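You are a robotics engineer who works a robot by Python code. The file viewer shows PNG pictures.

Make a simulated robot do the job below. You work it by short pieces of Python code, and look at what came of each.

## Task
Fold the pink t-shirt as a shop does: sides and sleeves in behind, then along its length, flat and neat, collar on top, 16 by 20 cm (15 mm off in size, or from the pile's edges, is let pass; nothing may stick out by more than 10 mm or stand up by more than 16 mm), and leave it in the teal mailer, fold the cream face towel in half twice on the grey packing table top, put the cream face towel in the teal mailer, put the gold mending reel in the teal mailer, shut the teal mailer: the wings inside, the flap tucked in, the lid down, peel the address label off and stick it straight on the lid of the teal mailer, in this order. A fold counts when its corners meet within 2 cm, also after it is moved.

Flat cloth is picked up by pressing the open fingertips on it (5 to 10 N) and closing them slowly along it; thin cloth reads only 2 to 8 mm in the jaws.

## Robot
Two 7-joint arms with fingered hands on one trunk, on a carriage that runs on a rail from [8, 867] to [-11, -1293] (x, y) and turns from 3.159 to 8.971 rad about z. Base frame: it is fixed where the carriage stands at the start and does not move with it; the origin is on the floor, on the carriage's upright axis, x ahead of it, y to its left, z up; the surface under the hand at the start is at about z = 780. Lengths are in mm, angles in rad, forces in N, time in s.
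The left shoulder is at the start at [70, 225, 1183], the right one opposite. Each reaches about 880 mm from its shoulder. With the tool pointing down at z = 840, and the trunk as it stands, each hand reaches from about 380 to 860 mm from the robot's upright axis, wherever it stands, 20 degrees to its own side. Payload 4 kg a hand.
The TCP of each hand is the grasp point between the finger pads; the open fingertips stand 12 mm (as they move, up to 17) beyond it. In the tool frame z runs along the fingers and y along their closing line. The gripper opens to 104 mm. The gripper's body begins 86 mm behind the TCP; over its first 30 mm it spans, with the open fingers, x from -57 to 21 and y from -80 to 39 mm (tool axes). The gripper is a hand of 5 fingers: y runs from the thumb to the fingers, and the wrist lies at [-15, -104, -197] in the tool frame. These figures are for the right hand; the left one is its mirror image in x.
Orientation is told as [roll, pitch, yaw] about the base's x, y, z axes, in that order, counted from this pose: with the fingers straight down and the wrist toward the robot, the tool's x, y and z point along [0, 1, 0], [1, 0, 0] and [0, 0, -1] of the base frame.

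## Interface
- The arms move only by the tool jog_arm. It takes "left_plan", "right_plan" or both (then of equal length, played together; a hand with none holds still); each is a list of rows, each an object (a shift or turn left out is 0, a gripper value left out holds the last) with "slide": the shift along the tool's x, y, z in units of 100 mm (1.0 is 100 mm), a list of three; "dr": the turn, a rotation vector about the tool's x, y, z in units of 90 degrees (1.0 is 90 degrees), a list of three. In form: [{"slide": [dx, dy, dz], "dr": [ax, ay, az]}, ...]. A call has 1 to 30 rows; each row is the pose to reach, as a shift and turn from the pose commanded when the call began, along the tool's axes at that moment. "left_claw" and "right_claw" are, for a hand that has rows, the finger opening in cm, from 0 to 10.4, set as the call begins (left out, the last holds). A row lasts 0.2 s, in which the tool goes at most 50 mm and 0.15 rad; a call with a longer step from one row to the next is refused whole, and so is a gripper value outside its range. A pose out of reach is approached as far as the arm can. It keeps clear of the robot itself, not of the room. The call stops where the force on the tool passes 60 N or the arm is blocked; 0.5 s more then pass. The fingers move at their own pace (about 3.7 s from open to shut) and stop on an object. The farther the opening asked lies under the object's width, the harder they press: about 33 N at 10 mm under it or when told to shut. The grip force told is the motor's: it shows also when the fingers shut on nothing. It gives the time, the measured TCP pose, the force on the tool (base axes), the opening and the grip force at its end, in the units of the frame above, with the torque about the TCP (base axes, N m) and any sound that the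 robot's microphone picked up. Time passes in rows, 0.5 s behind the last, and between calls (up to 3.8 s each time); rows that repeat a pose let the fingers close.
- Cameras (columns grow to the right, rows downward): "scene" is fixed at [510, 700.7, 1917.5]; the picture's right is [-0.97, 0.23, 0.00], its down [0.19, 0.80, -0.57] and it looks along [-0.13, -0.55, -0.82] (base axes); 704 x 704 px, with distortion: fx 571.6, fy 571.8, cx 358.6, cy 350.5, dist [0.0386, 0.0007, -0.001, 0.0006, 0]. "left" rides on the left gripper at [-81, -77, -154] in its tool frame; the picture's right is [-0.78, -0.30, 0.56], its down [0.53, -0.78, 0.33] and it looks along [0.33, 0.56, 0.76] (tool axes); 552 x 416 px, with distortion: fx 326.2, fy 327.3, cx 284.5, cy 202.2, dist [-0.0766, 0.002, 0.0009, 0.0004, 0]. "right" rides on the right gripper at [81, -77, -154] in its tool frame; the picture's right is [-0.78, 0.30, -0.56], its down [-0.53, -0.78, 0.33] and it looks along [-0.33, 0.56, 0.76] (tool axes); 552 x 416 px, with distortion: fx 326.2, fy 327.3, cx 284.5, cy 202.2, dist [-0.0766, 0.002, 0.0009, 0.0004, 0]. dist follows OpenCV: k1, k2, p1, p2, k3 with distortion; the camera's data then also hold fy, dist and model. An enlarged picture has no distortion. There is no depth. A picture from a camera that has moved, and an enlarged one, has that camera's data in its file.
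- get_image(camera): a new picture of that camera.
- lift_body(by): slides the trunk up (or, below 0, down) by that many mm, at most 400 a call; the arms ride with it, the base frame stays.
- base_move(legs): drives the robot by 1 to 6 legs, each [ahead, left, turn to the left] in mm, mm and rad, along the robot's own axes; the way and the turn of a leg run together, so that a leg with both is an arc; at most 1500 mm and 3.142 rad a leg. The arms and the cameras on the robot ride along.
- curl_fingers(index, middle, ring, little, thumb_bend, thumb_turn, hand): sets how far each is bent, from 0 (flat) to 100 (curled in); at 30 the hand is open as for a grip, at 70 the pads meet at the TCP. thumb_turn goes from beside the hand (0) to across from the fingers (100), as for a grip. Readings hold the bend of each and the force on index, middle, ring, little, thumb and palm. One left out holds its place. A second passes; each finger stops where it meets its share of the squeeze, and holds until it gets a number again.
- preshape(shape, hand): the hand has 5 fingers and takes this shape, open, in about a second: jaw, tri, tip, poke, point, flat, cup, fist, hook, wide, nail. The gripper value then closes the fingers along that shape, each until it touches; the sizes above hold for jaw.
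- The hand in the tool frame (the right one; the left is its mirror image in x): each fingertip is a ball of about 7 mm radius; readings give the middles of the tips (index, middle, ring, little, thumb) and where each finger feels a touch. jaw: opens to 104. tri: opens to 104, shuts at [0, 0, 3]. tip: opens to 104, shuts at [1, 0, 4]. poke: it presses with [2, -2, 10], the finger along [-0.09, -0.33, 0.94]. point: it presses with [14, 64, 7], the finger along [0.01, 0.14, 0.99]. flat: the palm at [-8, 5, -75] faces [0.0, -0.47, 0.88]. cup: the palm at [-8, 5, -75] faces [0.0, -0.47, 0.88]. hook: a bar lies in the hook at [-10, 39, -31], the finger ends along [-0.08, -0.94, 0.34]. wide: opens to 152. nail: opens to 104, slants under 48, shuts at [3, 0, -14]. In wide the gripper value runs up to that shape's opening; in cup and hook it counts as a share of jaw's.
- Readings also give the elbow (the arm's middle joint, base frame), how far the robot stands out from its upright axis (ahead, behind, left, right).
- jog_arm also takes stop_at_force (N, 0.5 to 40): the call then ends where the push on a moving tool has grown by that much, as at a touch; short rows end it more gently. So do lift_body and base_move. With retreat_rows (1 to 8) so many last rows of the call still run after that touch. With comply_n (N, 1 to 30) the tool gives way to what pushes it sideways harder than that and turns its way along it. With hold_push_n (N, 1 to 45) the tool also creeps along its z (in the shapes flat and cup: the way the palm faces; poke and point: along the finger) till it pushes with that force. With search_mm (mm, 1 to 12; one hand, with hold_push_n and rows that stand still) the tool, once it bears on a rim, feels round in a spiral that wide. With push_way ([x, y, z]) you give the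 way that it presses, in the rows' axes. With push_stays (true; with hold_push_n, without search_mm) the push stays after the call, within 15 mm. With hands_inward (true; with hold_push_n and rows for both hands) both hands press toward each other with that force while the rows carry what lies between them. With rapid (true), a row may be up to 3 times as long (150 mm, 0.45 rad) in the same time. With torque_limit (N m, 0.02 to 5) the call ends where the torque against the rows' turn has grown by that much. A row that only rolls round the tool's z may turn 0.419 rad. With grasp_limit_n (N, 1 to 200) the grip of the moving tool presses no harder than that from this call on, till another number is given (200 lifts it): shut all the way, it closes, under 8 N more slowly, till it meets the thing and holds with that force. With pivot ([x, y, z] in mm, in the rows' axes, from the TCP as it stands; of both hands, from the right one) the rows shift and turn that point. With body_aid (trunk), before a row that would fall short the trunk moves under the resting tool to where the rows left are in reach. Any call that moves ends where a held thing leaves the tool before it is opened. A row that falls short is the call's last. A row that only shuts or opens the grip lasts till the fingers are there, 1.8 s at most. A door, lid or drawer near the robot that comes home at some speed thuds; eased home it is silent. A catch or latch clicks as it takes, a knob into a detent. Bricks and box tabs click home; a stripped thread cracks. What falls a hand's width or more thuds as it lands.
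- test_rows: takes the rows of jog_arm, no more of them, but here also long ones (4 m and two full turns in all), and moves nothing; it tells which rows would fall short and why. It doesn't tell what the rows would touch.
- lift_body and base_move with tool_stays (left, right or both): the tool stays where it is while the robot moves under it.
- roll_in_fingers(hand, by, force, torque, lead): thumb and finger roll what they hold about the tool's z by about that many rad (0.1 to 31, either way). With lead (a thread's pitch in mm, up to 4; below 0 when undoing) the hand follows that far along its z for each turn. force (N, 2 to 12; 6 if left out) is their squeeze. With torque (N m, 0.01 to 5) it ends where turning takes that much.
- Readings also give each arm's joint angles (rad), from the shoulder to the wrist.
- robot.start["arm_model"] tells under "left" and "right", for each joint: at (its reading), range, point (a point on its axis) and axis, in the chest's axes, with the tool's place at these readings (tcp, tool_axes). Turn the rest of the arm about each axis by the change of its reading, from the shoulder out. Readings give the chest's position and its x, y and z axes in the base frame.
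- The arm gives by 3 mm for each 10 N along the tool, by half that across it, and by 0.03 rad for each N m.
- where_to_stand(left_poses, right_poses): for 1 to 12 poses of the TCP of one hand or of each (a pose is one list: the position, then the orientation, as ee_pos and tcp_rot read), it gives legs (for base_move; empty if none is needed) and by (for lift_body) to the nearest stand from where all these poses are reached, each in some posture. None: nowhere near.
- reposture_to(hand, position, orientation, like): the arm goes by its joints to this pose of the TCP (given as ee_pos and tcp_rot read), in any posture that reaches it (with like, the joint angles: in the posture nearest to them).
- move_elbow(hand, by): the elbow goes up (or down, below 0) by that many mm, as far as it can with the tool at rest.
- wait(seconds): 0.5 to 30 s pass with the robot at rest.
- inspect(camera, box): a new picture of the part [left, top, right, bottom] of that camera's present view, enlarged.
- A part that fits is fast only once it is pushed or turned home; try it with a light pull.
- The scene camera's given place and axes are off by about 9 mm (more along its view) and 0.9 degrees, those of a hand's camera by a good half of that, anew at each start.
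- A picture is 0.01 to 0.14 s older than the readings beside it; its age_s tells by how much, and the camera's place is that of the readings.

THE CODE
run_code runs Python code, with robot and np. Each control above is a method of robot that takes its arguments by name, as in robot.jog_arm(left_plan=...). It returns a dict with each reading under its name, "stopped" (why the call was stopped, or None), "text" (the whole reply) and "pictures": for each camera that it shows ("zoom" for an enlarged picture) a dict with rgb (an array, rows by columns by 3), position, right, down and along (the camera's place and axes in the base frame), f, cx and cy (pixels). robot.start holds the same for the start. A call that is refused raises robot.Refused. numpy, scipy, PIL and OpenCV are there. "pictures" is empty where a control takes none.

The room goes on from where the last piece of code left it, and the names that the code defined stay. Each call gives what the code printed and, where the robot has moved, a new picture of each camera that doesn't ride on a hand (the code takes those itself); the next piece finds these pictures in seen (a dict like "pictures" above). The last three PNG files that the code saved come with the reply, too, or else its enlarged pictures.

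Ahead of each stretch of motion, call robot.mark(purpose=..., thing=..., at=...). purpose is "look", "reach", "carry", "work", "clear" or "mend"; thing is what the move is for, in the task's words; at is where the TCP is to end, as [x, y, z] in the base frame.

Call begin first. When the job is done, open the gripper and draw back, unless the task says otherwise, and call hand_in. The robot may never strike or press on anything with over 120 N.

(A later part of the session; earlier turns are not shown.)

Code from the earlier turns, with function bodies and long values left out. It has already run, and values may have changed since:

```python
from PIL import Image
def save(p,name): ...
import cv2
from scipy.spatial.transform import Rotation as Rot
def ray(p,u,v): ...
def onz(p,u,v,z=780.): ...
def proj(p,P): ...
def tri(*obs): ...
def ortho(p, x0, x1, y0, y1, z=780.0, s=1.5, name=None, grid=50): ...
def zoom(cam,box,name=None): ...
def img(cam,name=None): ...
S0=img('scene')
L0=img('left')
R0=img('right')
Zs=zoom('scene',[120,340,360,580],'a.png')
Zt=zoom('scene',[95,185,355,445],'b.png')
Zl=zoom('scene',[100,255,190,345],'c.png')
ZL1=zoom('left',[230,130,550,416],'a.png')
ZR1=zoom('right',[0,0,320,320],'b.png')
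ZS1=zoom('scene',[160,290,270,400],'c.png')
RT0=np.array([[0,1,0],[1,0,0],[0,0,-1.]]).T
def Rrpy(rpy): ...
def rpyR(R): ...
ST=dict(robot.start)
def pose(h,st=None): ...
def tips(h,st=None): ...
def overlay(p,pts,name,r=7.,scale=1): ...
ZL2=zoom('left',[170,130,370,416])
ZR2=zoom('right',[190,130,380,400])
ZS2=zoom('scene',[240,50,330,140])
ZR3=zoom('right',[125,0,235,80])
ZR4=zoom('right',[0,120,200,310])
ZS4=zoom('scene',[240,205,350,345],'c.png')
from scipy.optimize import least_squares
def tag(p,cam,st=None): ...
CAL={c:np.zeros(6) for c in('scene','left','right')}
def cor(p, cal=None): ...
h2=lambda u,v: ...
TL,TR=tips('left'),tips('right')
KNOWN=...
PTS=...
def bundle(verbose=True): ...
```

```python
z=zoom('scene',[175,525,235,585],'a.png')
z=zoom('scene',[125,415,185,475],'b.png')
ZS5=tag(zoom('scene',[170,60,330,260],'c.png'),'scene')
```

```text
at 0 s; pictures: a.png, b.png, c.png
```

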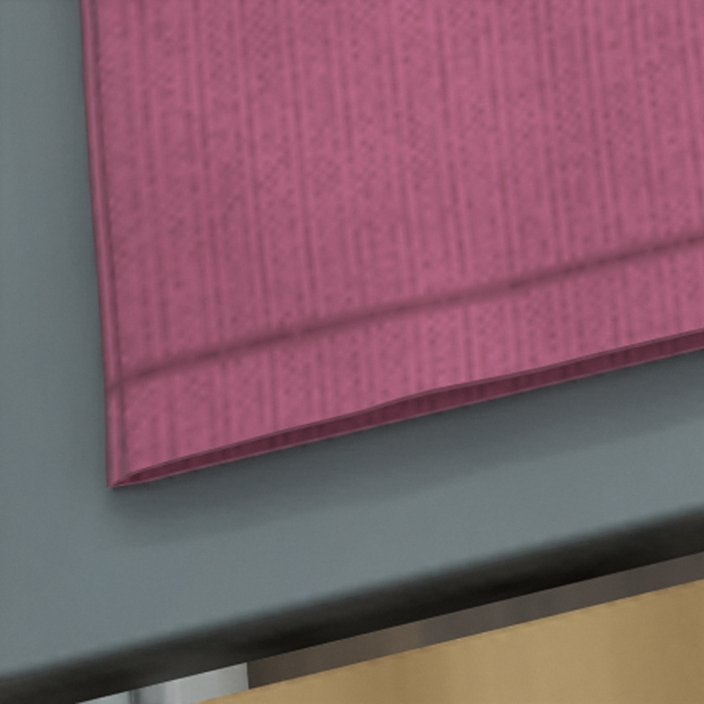

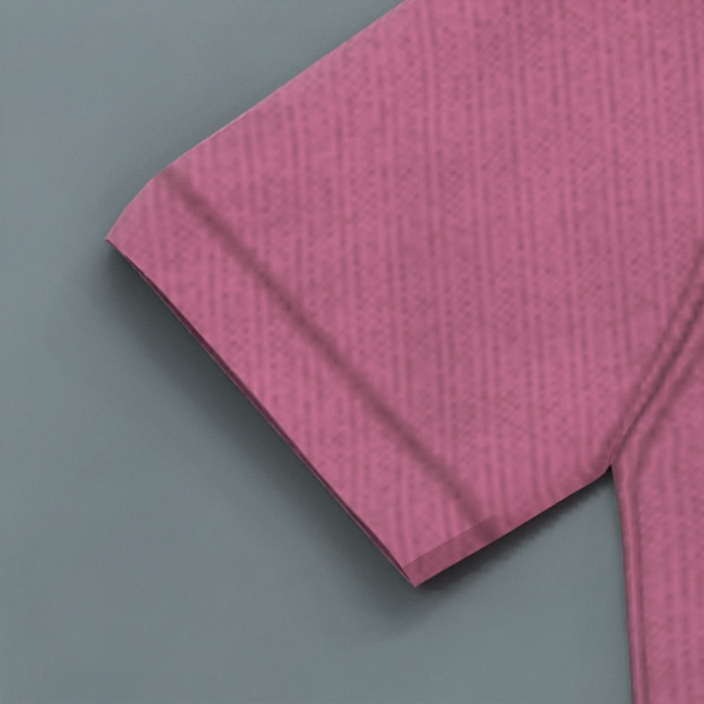

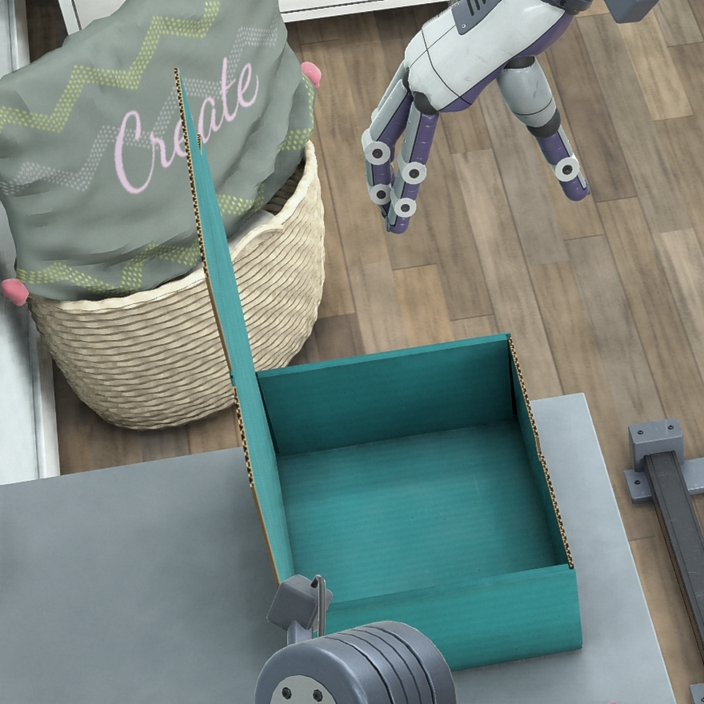

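```python
cS=cor(ZS5); 
for n,uv in dict(NRtop=(511,334),FRtop=(256,371),NLtop=(574,566)).items(): print(n,onz(cS,*uv,859.5))
for n,uv in dict(NLbot=(581,647),FRin=(276,456),NRin=(513,420),tableNR=(583,393)).items(): print(n,onz(cS,*uv,782))
def RR(roll=0,pitch=0,yaw=0): return Rrpy(np.radians([roll,pitch,yaw]))
def P6(p,R): return [float(v) for v in p]+[float(v) for v in rpyR(R)]
def upd(r):
    ST.update({k:v for k,v in r.items() if k not in('pictures','text')}); return r
def show(r=None,hs=('left','right')):
    if r is not None and r.get('stopped'): print('STOPPED:',r['stopped'])
    for h in hs:
        print(h,np.array(ST[h+'_ee_pos']),np.degrees(ST[h+'_tcp_rot']),'F',ST[h+'_force'],'open',ST[h+'_opening'],'grip',ST[h+'_gripper_force'],'ff',ST[h+'_finger forces'],'elbow',ST[h+'_elbow'])
    if r is not None:
        for k in r:
            if 'sound' in k or 'heard' in k: print(k,r[k])
def rows_from(h,poses):
    p0,R0_=pose(h); out=[]
    for p,R in poses:
        out.append({'slide':[float(v) for v in R0_.T@(np.array(p,float)-p0)/100],'dr':[float(v) for v in Rot.from_matrix(R0_.T@R).as_rotvec()/(np.pi/2)]})
    return out
for yawR in (0,20,30):
    w=robot.where_to_stand(left_poses=[P6((740,332,792),RR()),P6((650,332,810),RR(0,-40,0))],right_poses=[P6((805,82,792),RR(0,0,yawR)),P6((575,82,810),RR(0,-40,0))])
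    print(yawR,{k:v for k,v in w.items() if k in('legs','by','text')})
AM=robot.start['arm_model']
for h in AM:
    P=np.array(AM[h]['point']); print(h,np.linalg.norm(P[3]-P[1]),np.linalg.norm(P[5]-P[3]))
print(RR(0,-40,0))
```

```text
NRtop [ 355.4 -681.1  859.5]
FRtop [ 558.5 -685.8  859.5]
NLtop [ 358.3 -410.6  859.5]
NLbot [ 359.5 -405.4  782. ]
FRin [ 558.7 -676.9  782. ]
NRin [ 362.9 -672.9  782. ]
tableNR [ 299.9 -692.   782. ]
0 {'text': 'legs: [[1.4, 153.3, 0.0], [0.0, 0.0, 0.262]]\nby: -200.0', 'legs': [[1.4, 153.3, 0.0], [0.0, 0.0, 0.262]], 'by': -200.0}
20 {'text': 'legs: [[1.3, 141.3, 0.0], [0.0, 0.0, 0.262]]\nby: -200.0', 'legs': [[1.3, 141.3, 0.0], [0.0, 0.0, 0.262]], 'by': -200.0}
30 {'text': 'legs: [[1.3, 141.3, 0.0], [0.0, 0.0, 0.262]]\nby: -200.0', 'legs': [[1.3, 141.3, 0.0], [0.0, 0.0, 0.262]], 'by': -200.0}
left 340.5644432409232 320.6100747013419
right 340.6272449467306 320.6238606217573
[[ 0.   0.8  0.6]
 [ 1.   0.   0. ]
 [ 0.   0.6 -0.8]]
at 0 s; pictures: scene
```

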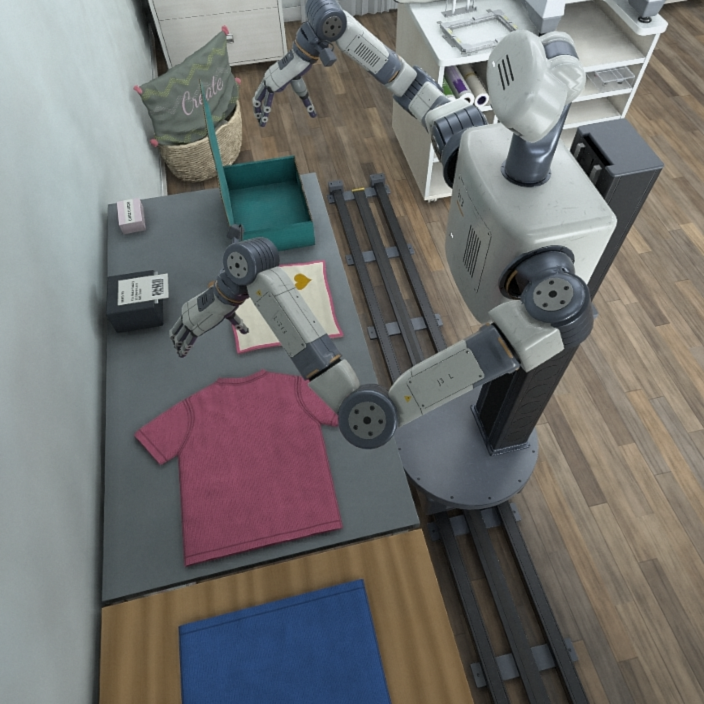

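```python
from scipy.spatial.transform import Slerp
from scipy.interpolate import PchipInterpolator
def path(h,wps,n,ts=None,ease=True):
    # smooth path from the present pose through waypoints (pos,R); n rows
    p0,R0_=pose(h); P=np.array([p0]+[np.array(w[0],float) for w in wps]); Rs=[R0_]+[w[1] for w in wps]
    if ts is None:
        d=[max(np.linalg.norm(P[i+1]-P[i])/50,Rot.from_matrix(Rs[i].T@Rs[i+1]).magnitude()/.15,1e-3) for i in range(len(wps))]
        ts=np.cumsum(d)/np.sum(d)
    T=np.r_[0,ts]; u=np.arange(1,n+1)/n
    if ease: u=0.5*u+0.5*(.5-.5*np.cos(np.pi*u))
    u=np.clip(u,0,T[-1])
    f=PchipInterpolator(T,P) if len(T)>2 else (lambda t:P[0]+np.outer(t/T[-1],P[1]-P[0]))
    sl=Slerp(T,Rot.from_matrix(np.array(Rs)))
    return list(zip(f(u),sl(u).as_matrix()))
def okrows(h,ps,mm=48,rad=.145):
    q=[pose(h)]+list(ps)
    return all(np.linalg.norm(q[i+1][0]-q[i][0])<=mm and Rot.from_matrix(q[i][1].T@q[i+1][1]).magnitude()<=rad for i in range(len(ps)))
def plan(L=None,R=None,mm=45,n=None,tsL=None,tsR=None,ease=True):
    for k in ([n] if n else range(1,31)):
        pl=path('left',L,k,tsL,ease) if L else None; pr=path('right',R,k,tsR,ease) if R else None
        if (not L or okrows('left',pl,mm)) and (not R or okrows('right',pr,mm)): return pl,pr
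    raise ValueError('path too long')
def kwrows(pl,pr):
    kw={}
    if pl: kw['left_plan']=rows_from('left',pl)
    if pr: kw['right_plan']=rows_from('right',pr)
    return kw
def jog(pl=None,pr=None,lc=None,rc=None,quiet=False,**k):
    kw=kwrows(pl,pr)
    if lc is not None: kw['left_claw']=lc/10
    if rc is not None: kw['right_claw']=rc/10
    r=upd(robot.jog_arm(**kw,**k))
    if not quiet: show(r,[h for h,p in(('left',pl),('right',pr)) if p])
    elif r['stopped']: print('STOPPED',r['stopped'])
    return r
def go(L=None,R=None,lc=None,rc=None,mm=45,n=None,tsL=None,tsR=None,ease=True,**k):
    pl,pr=plan(L,R,mm,n,tsL,tsR,ease); return jog(pl,pr,lc,rc,**k)
def test(L=None,R=None,mm=45):
    pl,pr=plan(L,R,mm); r=robot.test_rows(**kwrows(pl,pr)); print(len(pl or pr),r['text']); return r
def cimg(cam,name=None,scale=1):
    p=tag(img(cam),cam)
    if name: Image.fromarray(p['rgb']).resize((p['rgb'].shape[1]*scale,p['rgb'].shape[0]*scale),Image.BICUBIC).save(name)
    return p
def czoom(cam,box,name=None,scale=None):
    p=tag(zoom(cam,box),cam); scale=scale or (1 if cam=='scene' else 2)
    if name: Image.fromarray(p['rgb']).resize((p['rgb'].shape[1]*scale,p['rgb'].shape[0]*scale),Image.BICUBIC).save(name)
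    return p
robot.mark(purpose='reach',thing='pink t-shirt',at=[737,330,830])
r=upd(robot.base_move(legs=[[1.5,190,0],[0,0,0.15]])); print(r['text'])
r=upd(robot.lift_body(by=-90)); show(r); print(ST['chest position'],ST['robot x, y, heading'])
test(L=[((737,330,830),RR()),((737,330,794),RR())],R=[((720,40,900),RR()),((808,70,830),RR()),((808,70,794),RR())])
```

```text
time_s: 2.6
left_ee_pos: [620.3, 281.3, 999.9]
left_tcp_rot: [-0.002, 0.002, 0.147]
left_force: [0.0, 0.2, 0.3]
left_torque: [-0.03, 0.01, -0.02]
left_opening: 103.6
left_gripper_force: 0.1
left_shape: jaw
left_bend: [30.0, 30.0, 30.0, 30.0, 30.0, 97.0]
left_finger forces: [0.1, 0.1, 0.1, 0.0, 0.0, 0.0]
left_fingertips: [[-6.5, 57.8, 3.1], [11.1, 59.0, 4.3], [28.5, 59.8, -0.1], [42.2, 56.7, -19.6], [0.1, -58.9, 1.4]]
left_joint angles: [1.15, 0.171, -0.949, 1.559, 0.508, -1.723, 0.942]
left_elbow: [342.0, 510.0, 1055.0]
right_ee_pos: [451.3, -242.6, 1106.9]
right_tcp_rot: [0.0, 0.0, 0.145]
right_force: [0.1, 0.0, 0.3]
right_torque: [-0.01, 0.04, 0.0]
right_opening: 103.7
right_gripper_force: 0.1
right_shape: jaw
right_bend: [30.0, 30.0, 30.0, 30.0, 30.0, 97.0]
right_finger forces: [0.0, 0.1, 0.0, 0.0, 0.0, 0.1]
right_fingertips: [[6.6, 58.3, 3.3], [-11.1, 59.2, 3.9], [-28.7, 59.2, -0.3], [-42.9, 56.9, -18.6], [0.5, -59.3, 2.4]]
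right_joint angles: [-0.283, 1.211, 1.011, 2.068, 1.407, -1.714, 0.188]
right_elbow: [132.0, -346.0, 1080.0]
trunk travel left (down, up): [-678.0, 262.0]
robot x, y, heading: [3.0, 190.2, 0.146]
stands out: [700.0, 390.0, 910.0, 1700.0]
chest position: [1.7, 191.0, 1182.7]
chest axes: [[0.9894, 0.145, -0.0002], [-0.145, 0.9894, -0.0008], [0.0, 0.0008, 1.0]]
left [619.7 280.2 910.7] [0.  0.1 8.4] F [0.0, -0.2, 0.0] open 103.6 grip 0.0 ff [0.2, 0.1, 0.1, 0.1, 0.0, 0.0] elbow [342.0, 510.0, 966.0]
right [ 450.8 -243.3 1017.4] [ 0.  -0.1  8.3] F [0.1, 0.1, 0.0] open 103.7 grip 0.0 ff [0.0, 0.0, 0.1, 0.1, 0.1, 0.0] elbow [132.0, -346.0, 990.0]
[1.3, 190.1, 1092.3] [3.0, 190.2, 0.146]
16 every row is in reach
left fingertips at the last pose, as now bent (base frame): [[796.0, 324.0, 790.0], [797.0, 341.0, 789.0], [798.0, 358.0, 793.0], [795.0, 373.0, 812.0], [679.0, 330.0, 791.0]]
right fingertips at the last pose, as now bent (base frame): [[866.0, 76.0, 790.0], [867.0, 59.0, 789.0], [867.0, 42.0, 793.0], [865.0, 27.0, 812.0], [749.0, 70.0, 791.0]]
at 4 s; pictures: scene
```

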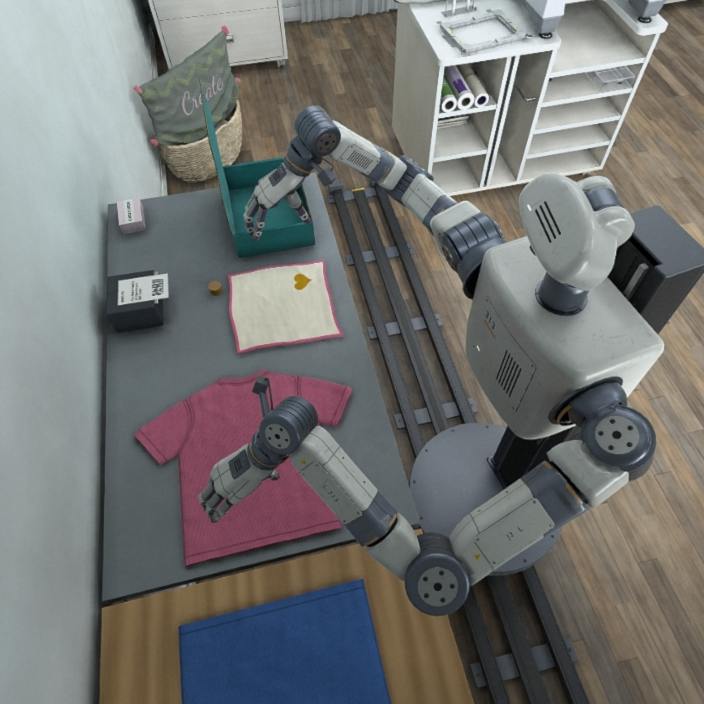

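```python
R1=cimg('right','a.png',2); L1=cimg('left','b.png',2)
ZS6=czoom('scene',[195,245,365,435],'c.png'); S1=cimg('scene')
ST1=dict(ST)
```

```text
at 4 s; pictures: a.png, b.png, c.png
```

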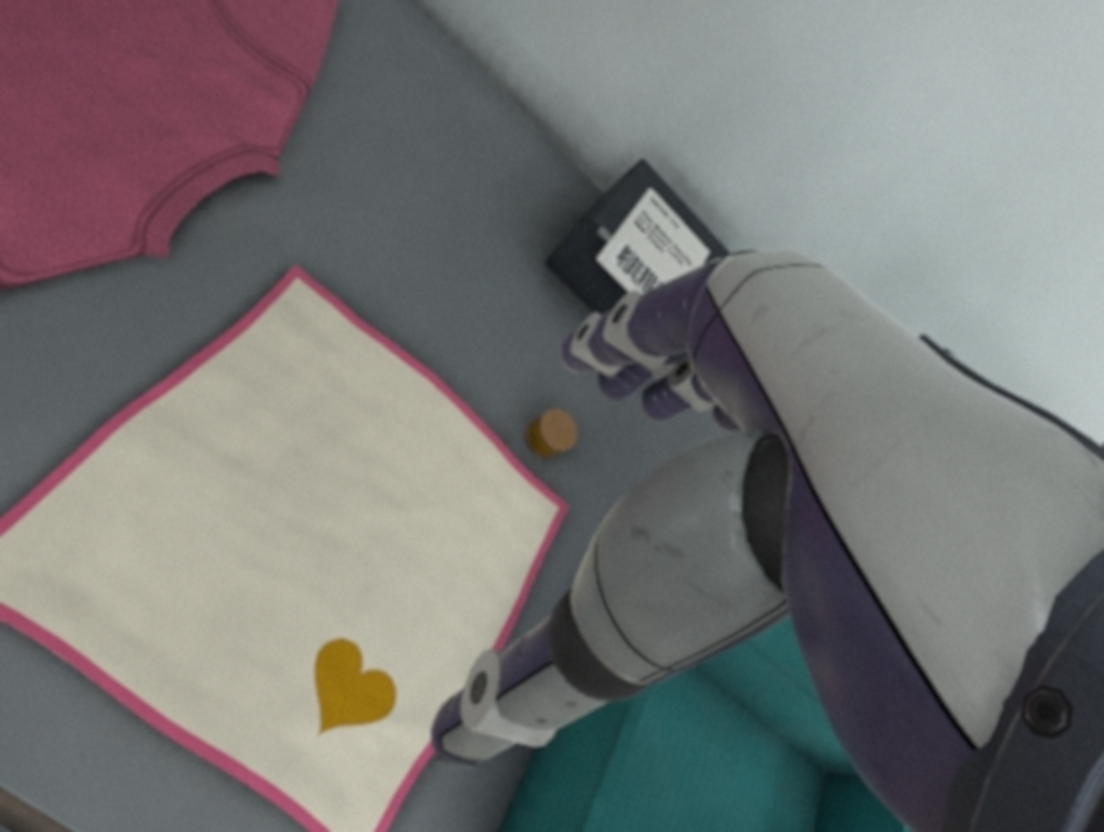

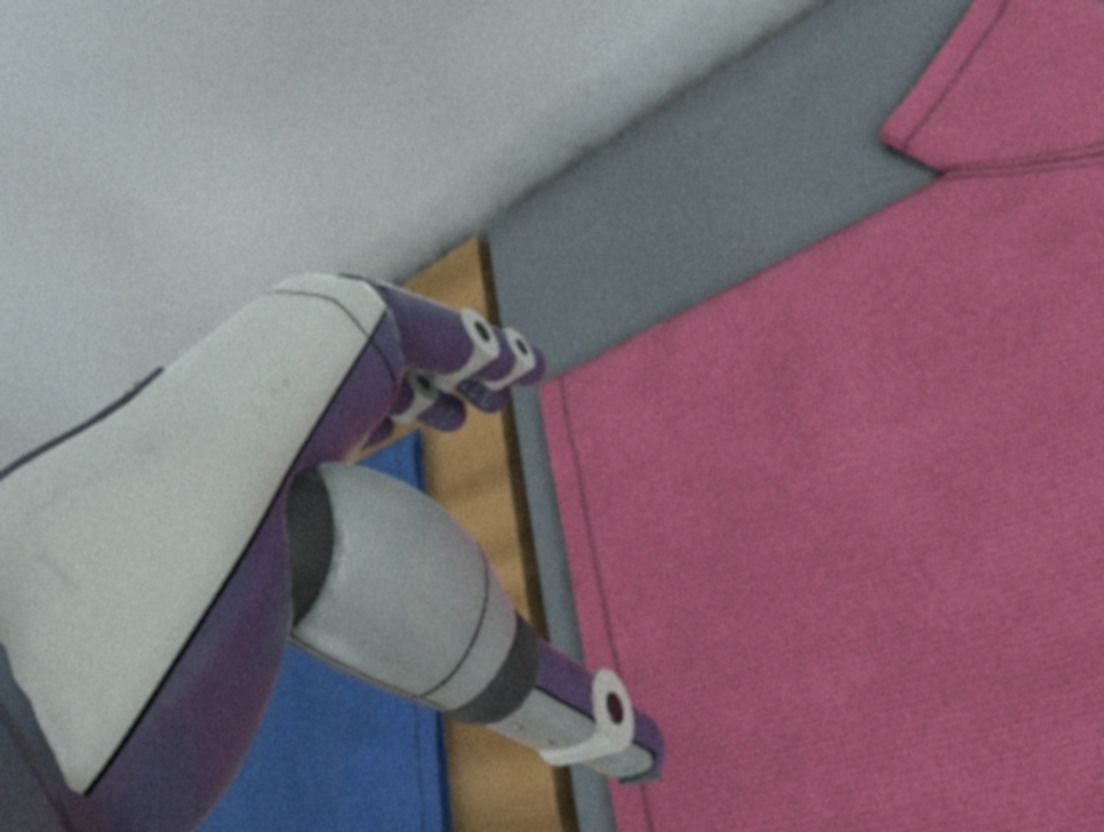

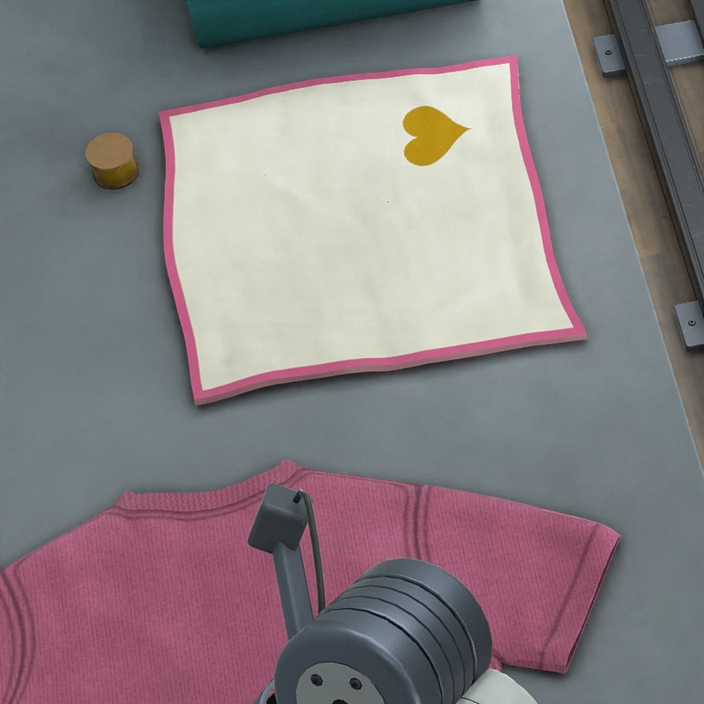

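```python
PTS['colF'][0].append((R1,h2(279,176))); PTS['colN'][0].append((R1,h2(168,256)))
PTS['twFL'][0].append((R1,h2(297,279))); PTS['hTip'][0].append((R1,h2(319,736))); PTS['hNot'][0].append((R1,h2(361,673)))
PTS['twFR']=([(ZS6,(170,117)),(R1,h2(558,508)),(ZR4,h2(656,73))],785)
PTS['lbNL'][0].append((R1,h2(596,258))); PTS['lbFL']=([(Zl,(141,393)),(R1,h2(650,187))],None)
PTS['reel']=([(ZS6,(110,151)),(R1,h2(558,430)),(ZR1,(183.5,141))],None)
PTS['slB'][0].append((L1,h2(880,134))); PTS['pit'][0].append((L1,h2(943,174)))
PTS['hemF']=([(Zs,(190,662)),(L1,h2(539,384))],783)
B=bundle()
for n,uv in dict(slA_N=(621,536),slB_N=(566,672),twNL=(586,333)).items(): print(n,onz(cor(ZS6),*uv,784))
robot.mark(purpose='reach',thing='pink t-shirt',at=[737,330,825])
r=go(L=[((737,330,825),RR())],R=[((720,30,900),RR(0,0,3)),((808,70,825),RR())],lc=32,rc=32)
print(ST['left_fingertips'],ST['right_fingertips'],ST['left_bend'])
L2=cimg('left','a.png',2);R2=cimg('right','b.png',2)
```

```text
scene [ 6.1 -0.5 19.1] [-0.69, -0.04, 0.54]
left [ 1.6 -0.1  2.6] [-0.27, 0.37, -0.14]
right [4.8 3.9 1.4] [-0.08, 0.42, 0.01]
slA [847.2  53.  781.7]
slB [794.1 136.1 786. ]
pit [758.9 123.2 782.6]
colF [654.3 -47.9 782.9]
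colN [555.2 -47.1 782.7]
twFL [ 599.2 -107.6  785.7]
twNR [ 353.1 -334.7  785.4]
hTip [ 391.  -282.1  785.2]
hNot [ 428.6 -284.2  784.7]
lbNL [ 736.8 -249.7  854.4]
lbFR [ 848.4 -330.3  855.2]
bxNL [ 360.  -408.7  860.3]
twFR [ 592.7 -343.3  786.1]
lbFL [ 851.2 -253.6  855.5]
reel [ 633.7 -308.3  801.2]
hemF [759.9 352.5 784.2]
cost 22.36953197075011 maxres 2.118559452708574 137
slA_N [366.1  58.4 784. ]
slB_N [418.6 139.6 784. ]
twNL [352.7 -94.4 784. ]
left [737.4 330.2 824.4] [-0.1  0.1  0.1] F [-0.1, 0.0, -0.1] open 33.0 grip 0.1 ff [0.0, 0.1, 0.0, 0.1, 0.0, 0.0] elbow [352.0, 491.0, 977.0]
right [807.6  70.3 824.7] [0.  0.2 0. ] F [0.1, 0.0, 0.1] open 31.4 grip 0.0 ff [0.0, 0.0, 0.0, 0.0, 0.0, 0.0] elbow [416.0, -76.0, 968.0]
[[-5.6, 22.9, 3.3], [11.2, 23.0, 3.3], [27.5, 23.4, -0.8], [42.9, 25.9, -12.8], [-0.3, -23.2, 3.5]] [[6.4, 22.9, 4.0], [-10.9, 23.0, 3.9], [-26.8, 24.1, -0.6], [-42.6, 26.2, -12.3], [-0.3, -24.1, 2.2]] [58.0, 58.0, 58.0, 58.0, 57.0, 100.0]
at 9 s; pictures: scene, a.png, b.png
```

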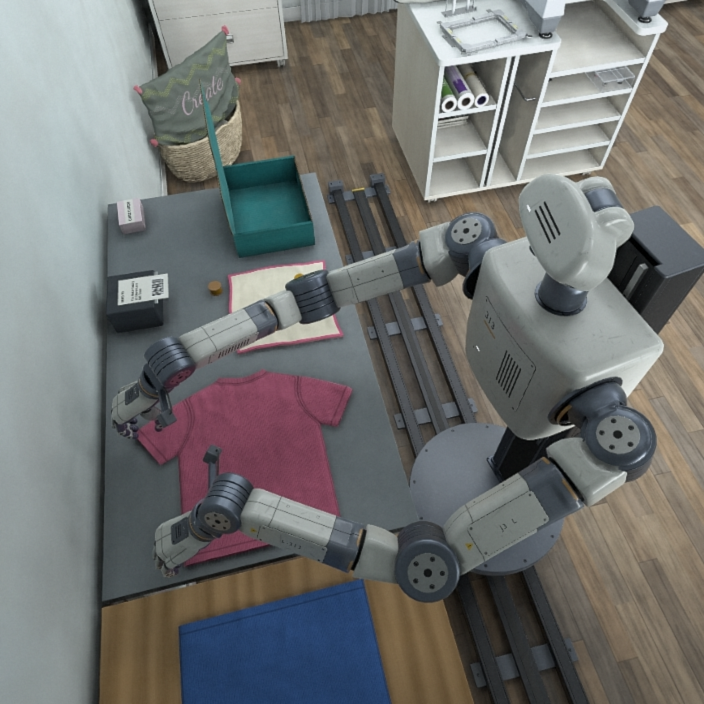

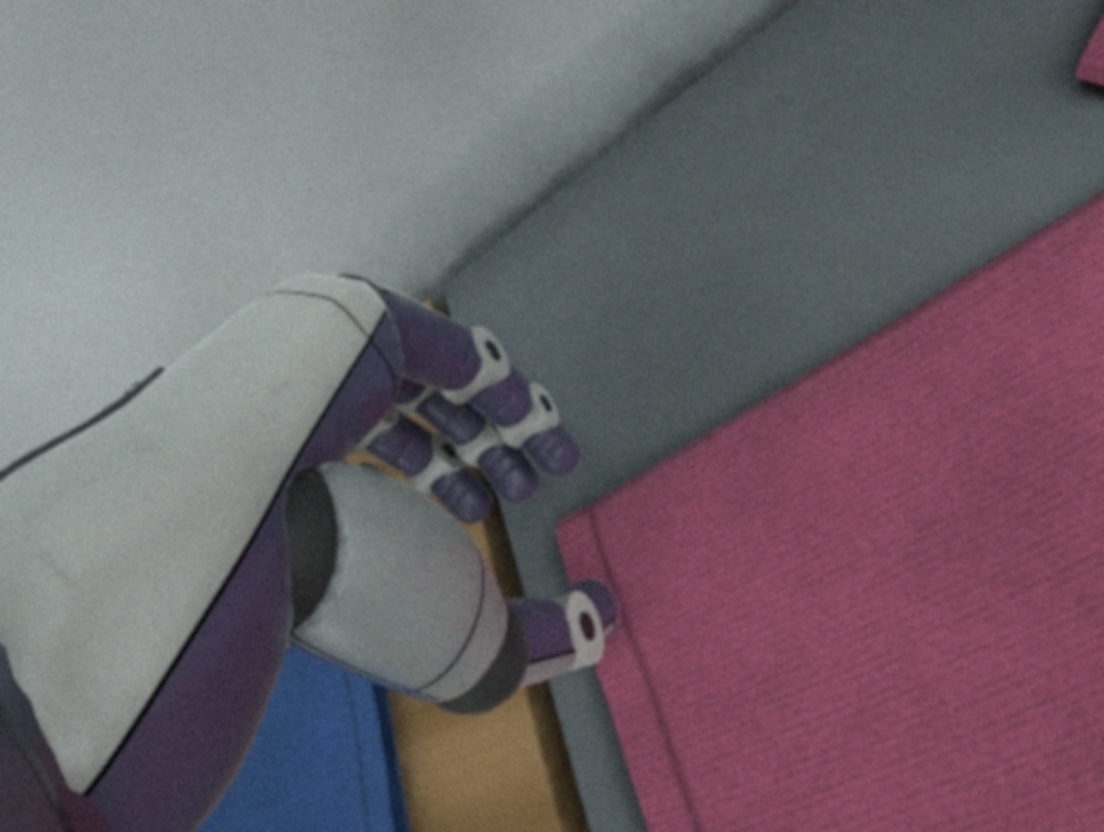

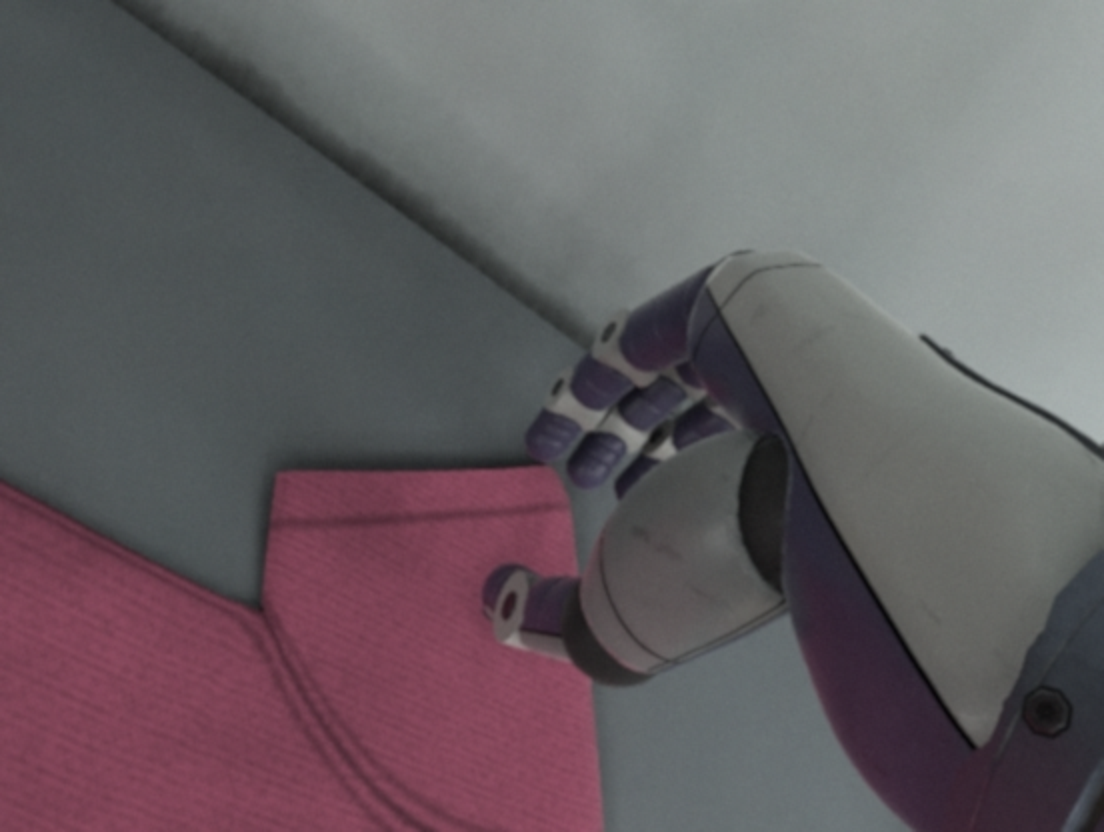

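```python
PTS['hemF'][0].append((L2,h2(554,523))); PTS['slB'][0].append((R2,h2(276,472))); PTS['pit'][0].append((R2,h2(263,611)))
TL,TR=tips('left'),tips('right')
KNOWN+=[(L2,h2(558,453),TL[0],1.5),(L2,h2(516,480),TL[1],1.5),(L2,h2(471,500),TL[2],1.5),(L2,h2(595,604),TL[4],2),
        (R2,h2(548,440),TR[0],1.5),(R2,h2(590,465),TR[1],1.5),(R2,h2(507,589),TR[4],2)]
B=bundle()
robot.mark(purpose='reach',thing='pink t-shirt',at=[736,332,793])
r=go(L=[((736,332,800),RR())],R=[((810,68,800),RR())],mm=20)
hold=lambda h,n:[pose(h)]*n
r=jog(hold('left',6),hold('right',6),hold_push_n=7); print(r['text'])
L3=czoom('left',[180,170,380,370],'a.png');R3=czoom('right',[170,160,370,360],'b.png')
```

```text
scene [ 4.7 -0.1 19.8] [-0.66, 0.02, 0.53]
left [1.6 0.4 2. ] [-0.22, 0.42, -0.15]
right [4.3 3.6 1. ] [-0.17, 0.47, 0.01]
slA [846.7  52.6 781.8]
slB [793.4 136.  786.3]
pit [758.5 122.2 782.7]
colF [653.9 -48.2 782.9]
colN [554.7 -47.3 782.8]
twFL [ 598.7 -107.8  785.7]
twNR [ 352.7 -334.7  785.7]
hTip [ 390.5 -282.1  785.4]
hNot [ 428.1 -284.3  784.7]
lbNL [ 736.4 -250.1  854.1]
lbFR [ 847.9 -330.8  854.9]
bxNL [ 359.6 -408.6  860.6]
twFR [ 592.2 -343.6  786. ]
lbFL [ 850.6 -253.9  855.3]
reel [ 633.2 -308.6  801.1]
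hemF [759.4 352.3 784.9]
cost 30.80986427736122 maxres 2.1949430263314986 157
left [735.7 331.9 799.8] [0.  0.  0.2] F [0.2, 0.1, 0.3] open 33.0 grip 0.0 ff [0.0, 0.0, 0.0, 0.0, 0.0, 0.0] elbow [347.0, 491.0, 965.0]
right [810.4  68.  799.6] [0.1 0.1 0. ] F [-0.1, 0.1, -0.1] open 31.4 grip 0.0 ff [0.1, 0.1, 0.1, 0.0, 0.1, 0.0] elbow [414.0, -73.0, 960.0]
left [735.5 331.8 793.4] [0.  0.  0.1] F [-0.1, 0.5, 6.7] open 30.4 grip 0.1 ff [0.0, 0.0, 0.0, 0.0, 0.0, 0.0] elbow [347.0, 489.0, 963.0]
right [810.1  68.2 793.3] [ 0.1 -0.3  0. ] F [-0.6, 0.0, 7.4] open 32.3 grip 0.1 ff [0.0, 0.1, 0.0, 0.0, 0.0, 0.0] elbow [413.0, -71.0, 957.0]
time_s: 11.7
left_ee_pos: [735.5, 331.8, 793.4]
left_tcp_rot: [0.0, 0.0, 0.002]
left_force: [-0.1, 0.5, 6.7]
left_mean force: [-0.08, 0.22, 3.61]
left_torque: [0.01, 0.11, -0.01]
left_opening: 30.4
left_gripper_force: 0.1
left_shape: jaw
left_bend: [58.0, 58.0, 58.0, 58.0, 59.0, 100.0]
left_finger forces: [0.0, 0.0, 0.0, 0.0, 0.0, 0.0]
left_fingertips: [[-5.6, 22.9, 3.3], [11.2, 23.0, 3.3], [27.5, 23.4, -0.8], [42.9, 25.9, -12.8], [0.4, -22.6, 2.9]]
left_joint angles: [1.15, 0.108, -1.002, 0.929, 0.595, -1.133, 0.567]
left_elbow: [347.0, 489.0, 963.0]
right_ee_pos: [810.1, 68.2, 793.3]
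right_tcp_rot: [0.002, -0.005, 0.0]
right_force: [-0.6, 0.0, 7.4]
right_mean force: [0.0, -0.06, 3.9]
right_torque: [-0.03, 0.15, -0.01]
right_opening: 32.3
right_gripper_force: 0.1
right_shape: jaw
right_bend: [58.0, 58.0, 58.0, 57.0, 58.0, 100.0]
right_finger forces: [0.0, 0.1, 0.0, 0.0, 0.0, 0.0]
right_fingertips: [[6.4, 22.9, 4.0], [-10.9, 23.0, 3.9], [-26.8, 24.1, -0.6], [-42.6, 26.2, -12.3], [-0.3, -24.1, 2.2]]
right_joint angles: [1.103, 0.318, -0.757, 0.86, 0.517, -1.127, 0.492]
right_elbow: [413.0, -71.0, 957.0]
left joints allow a turn about the tool's z of: [0.873, -0.873]
right joints allow a turn about the tool's z of: [0.873, -0.873]
trunk travel left (down, up): [-588.0, 352.0]
robot x, y, heading: [3.0, 190.2, 0.146]
stands out: [840.0, 390.0, 910.0, 1700.0]
chest position: [-0.6, 190.0, 1091.6]
chest axes: [[0.9894, 0.1452, 0.0022], [-0.1452, 0.9894, -0.0003], [-0.0023, 0.0, 1.0]]
at 12 s; pictures: scene, a.png, b.png
```

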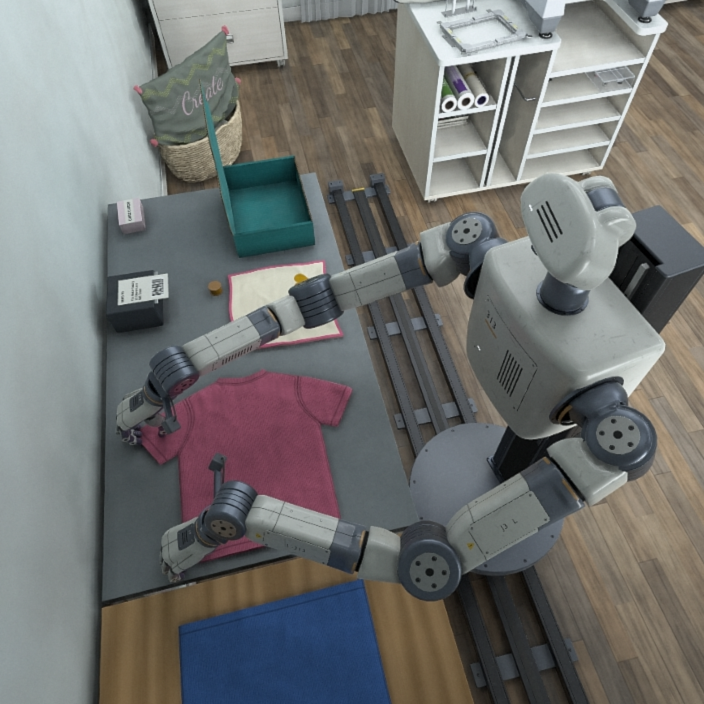

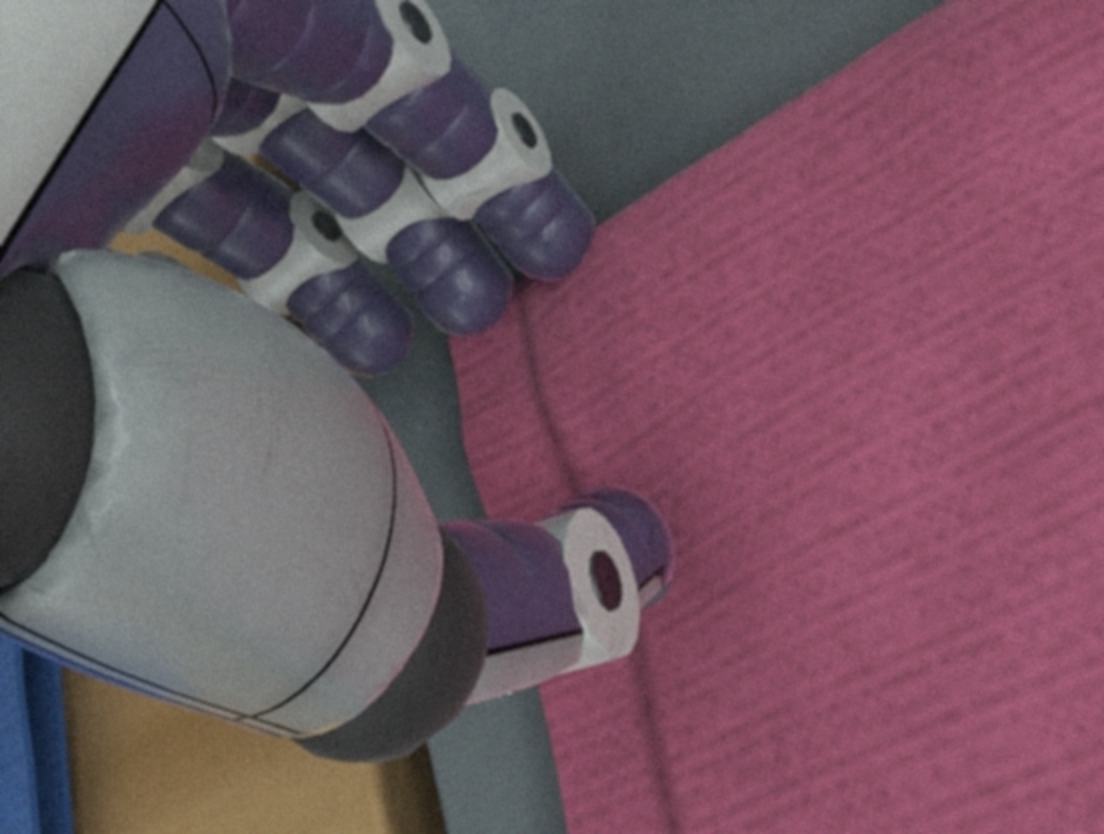

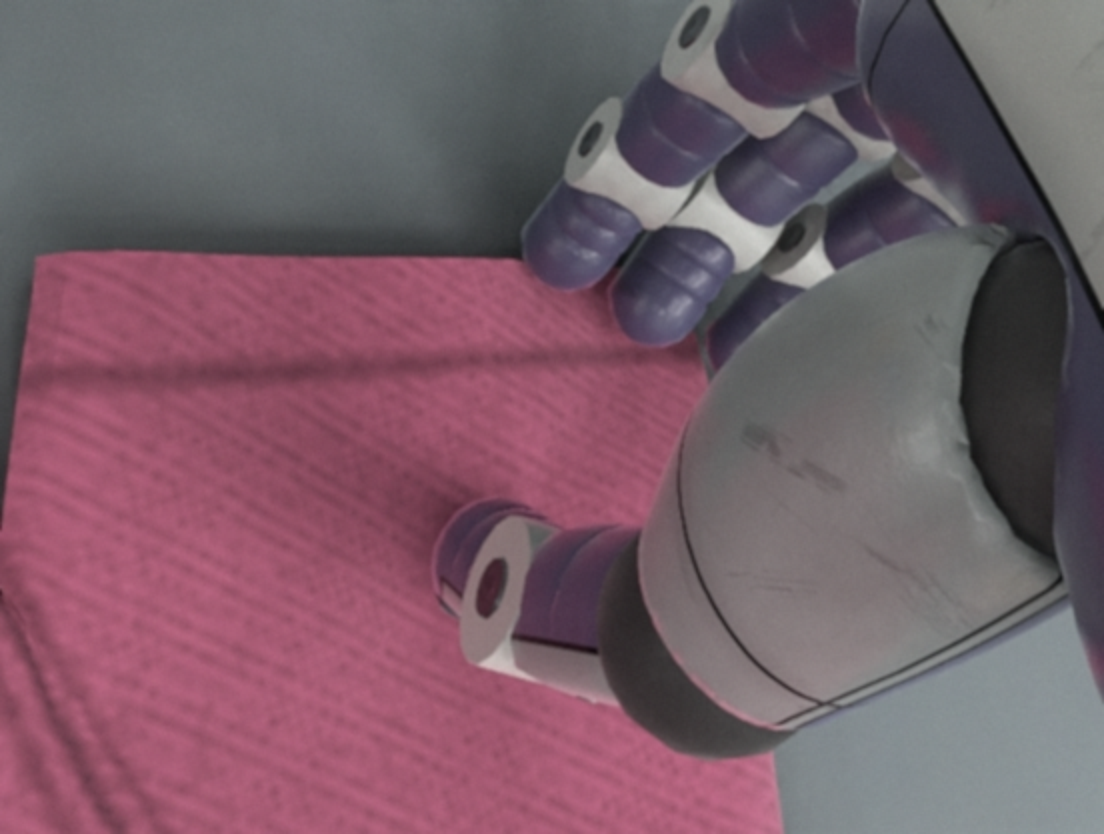

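```python
robot.mark(purpose='work',thing='pink t-shirt',at=[724,332,793])
def pinchrows(h,shift,n=6,extra=3):
    p,R=pose(h); return [(p+R[:,1]*shift*min(1,(i+1)/n),R) for i in range(n+extra)]
r=jog(pinchrows('left',-11),pinchrows('right',-11),lc=0,rc=0,hold_push_n=7)
print(ST['left_fingertips'],ST['right_fingertips'])
L3=czoom('left',[180,170,380,370],'a.png');R3=czoom('right',[170,160,370,360],'b.png')
z=czoom('scene',[105,380,305,600],'c.png')
```

```text
left [724.1 331.  793.7] [-0.1 -0.2  0.1] F [-0.3, -0.5, 6.8] open 0.0 grip 32.7 ff [0.0, 0.0, 0.0, 0.0, 0.1, 0.1] elbow [341.0, 499.0, 955.0]
right [799.   68.1 793.2] [ 0.1 -0.3 -0.1] F [-1.3, 0.1, 6.3] open 0.0 grip 32.9 ff [0.0, 0.0, 0.0, 0.1, 0.0, 0.0] elbow [407.0, -82.0, 949.0]
[[-6.3, 5.6, 4.6], [11.5, 1.9, 4.6], [28.3, -0.7, -0.2], [43.0, 2.4, -12.6], [-0.2, -8.1, 3.8]] [[7.3, 4.0, 4.4], [-9.4, 4.9, 3.5], [-27.5, -0.4, -0.3], [-42.8, 1.7, -12.1], [0.1, -6.3, 2.5]]
at 16 s; pictures: scene, a.png, b.png, c.png
```

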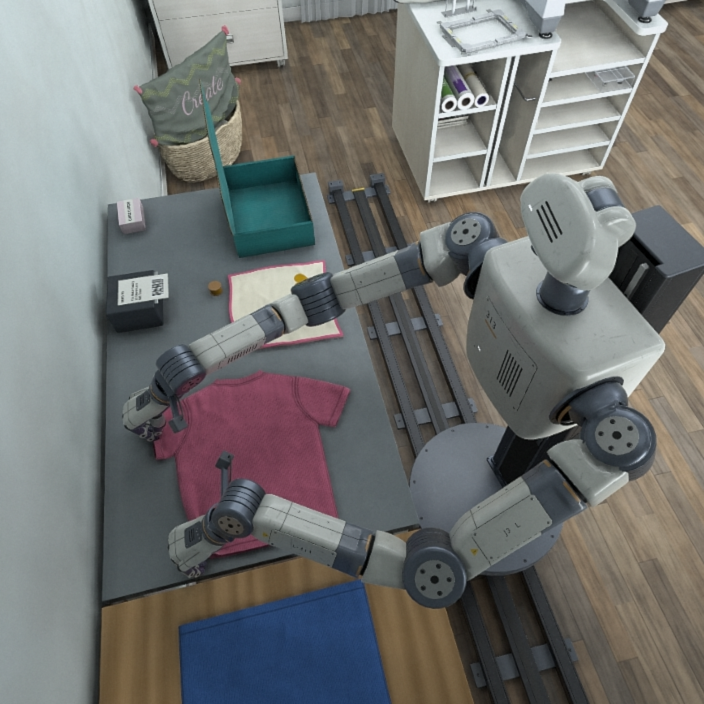

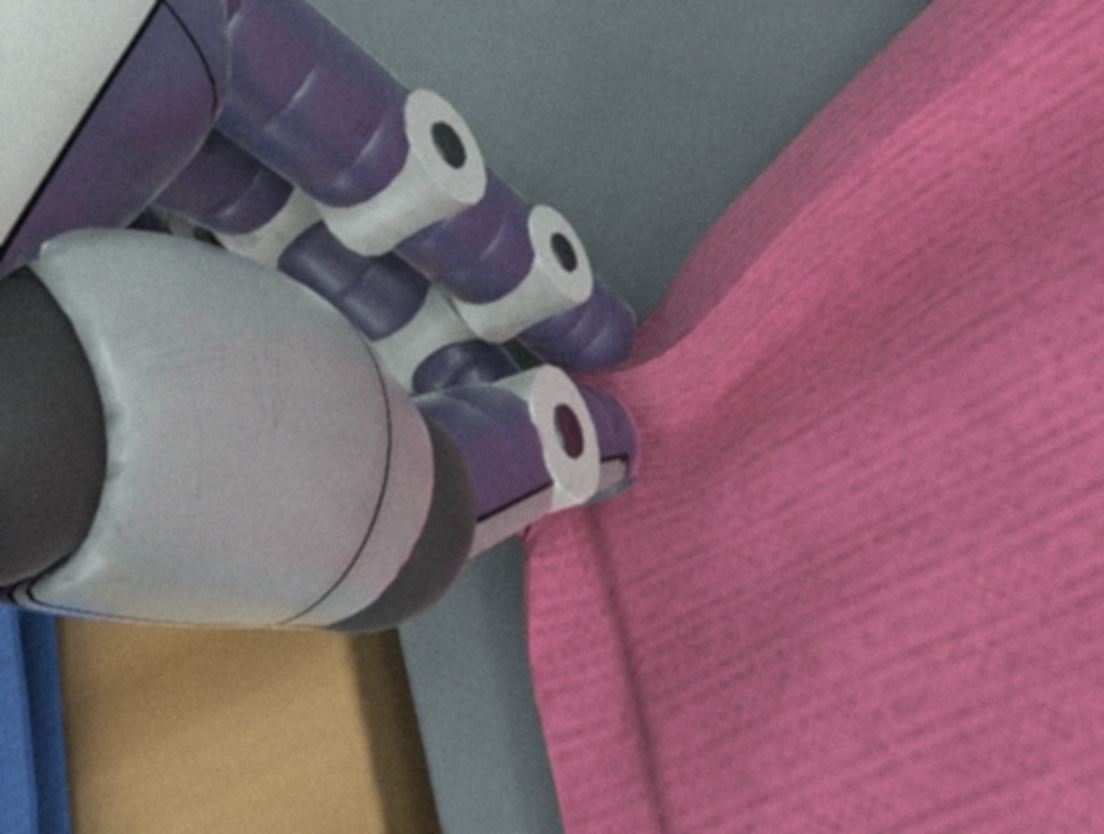

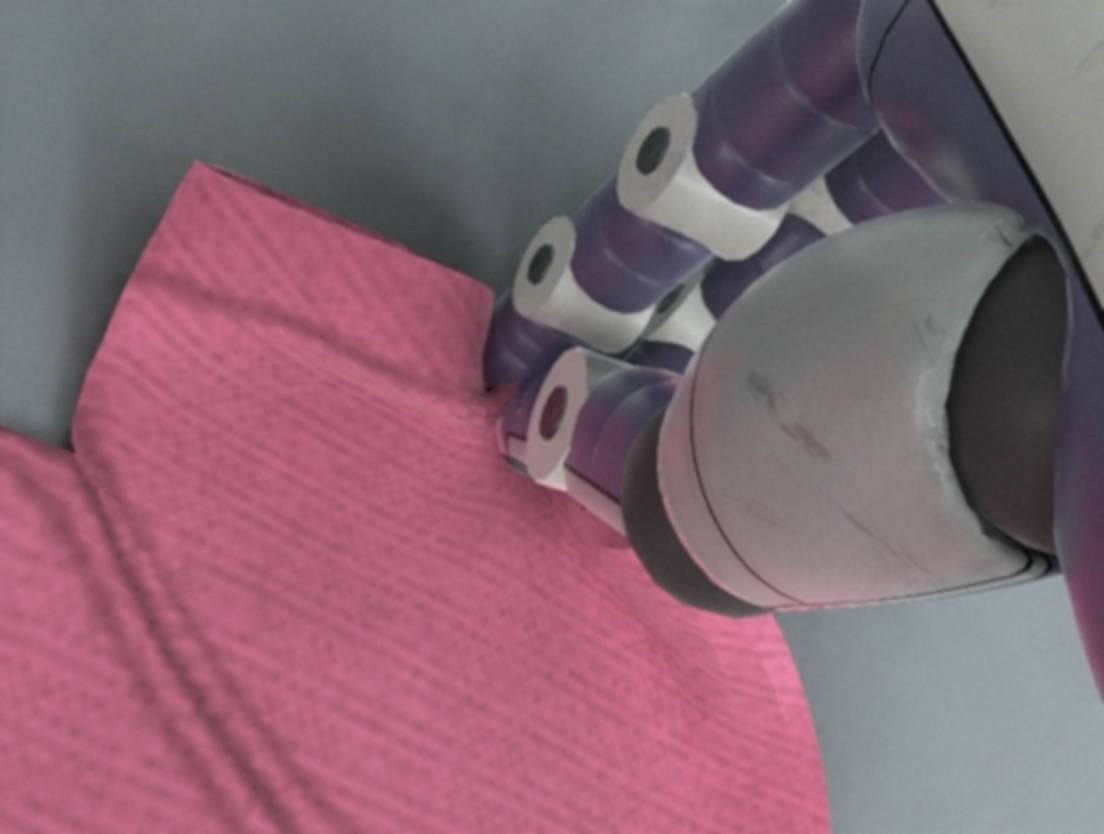

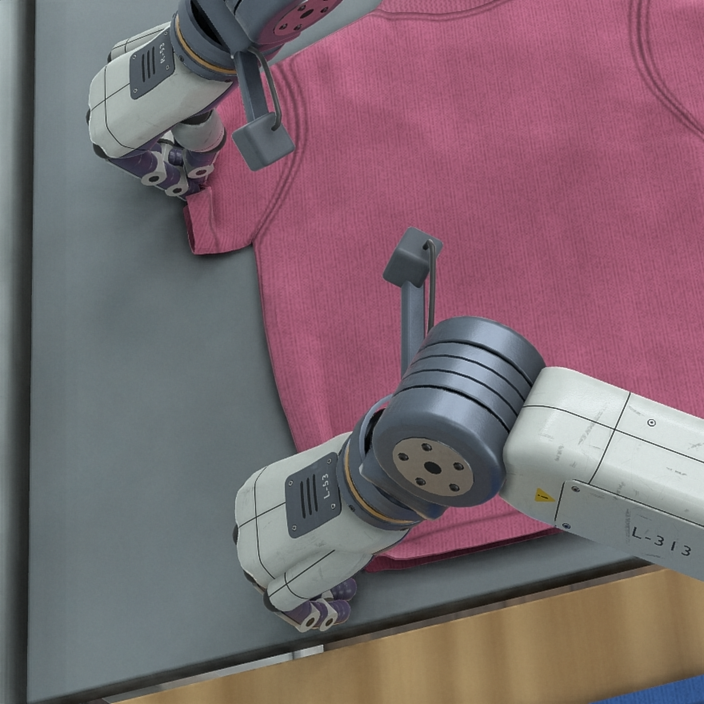

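```python
def top(x0=330,x1=880,y0=-110,y1=400,z=784,name='c.png',s=1.6,box=None):
    cs=cor(S0); uv,_=proj(cs,[(x0,y0,z),(x0,y1,z),(x1,y0,z),(x1,y1,z)])
    b=[max(0,uv[:,0].min()),max(0,uv[:,1].min()),min(704,uv[:,0].max()),min(704,uv[:,1].max())]
    p=czoom('scene',b); im=ortho(cor(p),x0,x1,y0,y1,z=z,s=s,name=name); return p,im
top(name='c.png')
def arc(x0,y,xf,angs,pitch=None,z0=793.5,k=1.0,y1=None,yaw=0):
    r=x0-xf; out=[]
    for i,a in enumerate(angs):
        t=np.radians(a); out.append((np.array([xf+r*np.cos(t),y if y1 is None else y+(y1-y)*a/180,z0+k*abs(r)*np.sin(t)]),RR(0,0 if pitch is None else pitch[i],yaw)))
    return out
angs=np.linspace(10,70,7)
r=jog(arc(724,331,692,angs,k=1.1),arc(799,68,694,angs,k=.9))
L3=cimg('left','a.png',2);R3=cimg('right','b.png',2)
```

```text
left [703.9 332.  820.5] [ 0.1  0.2 -0.4] F [-0.1, -0.1, -0.3] open 0.0 grip 32.9 ff [0.1, 0.1, 0.1, 0.1, 0.0, 0.0] elbow [336.0, 518.0, 956.0]
right [730.9  67.4 877.4] [ 0.1 -0.1 -0.1] F [0.1, 0.0, -0.2] open 0.0 grip 32.8 ff [0.0, 0.1, 0.0, 0.0, 0.0, 0.0] elbow [393.0, -129.0, 948.0]
at 22 s; pictures: scene, c.png, a.png, b.png
```

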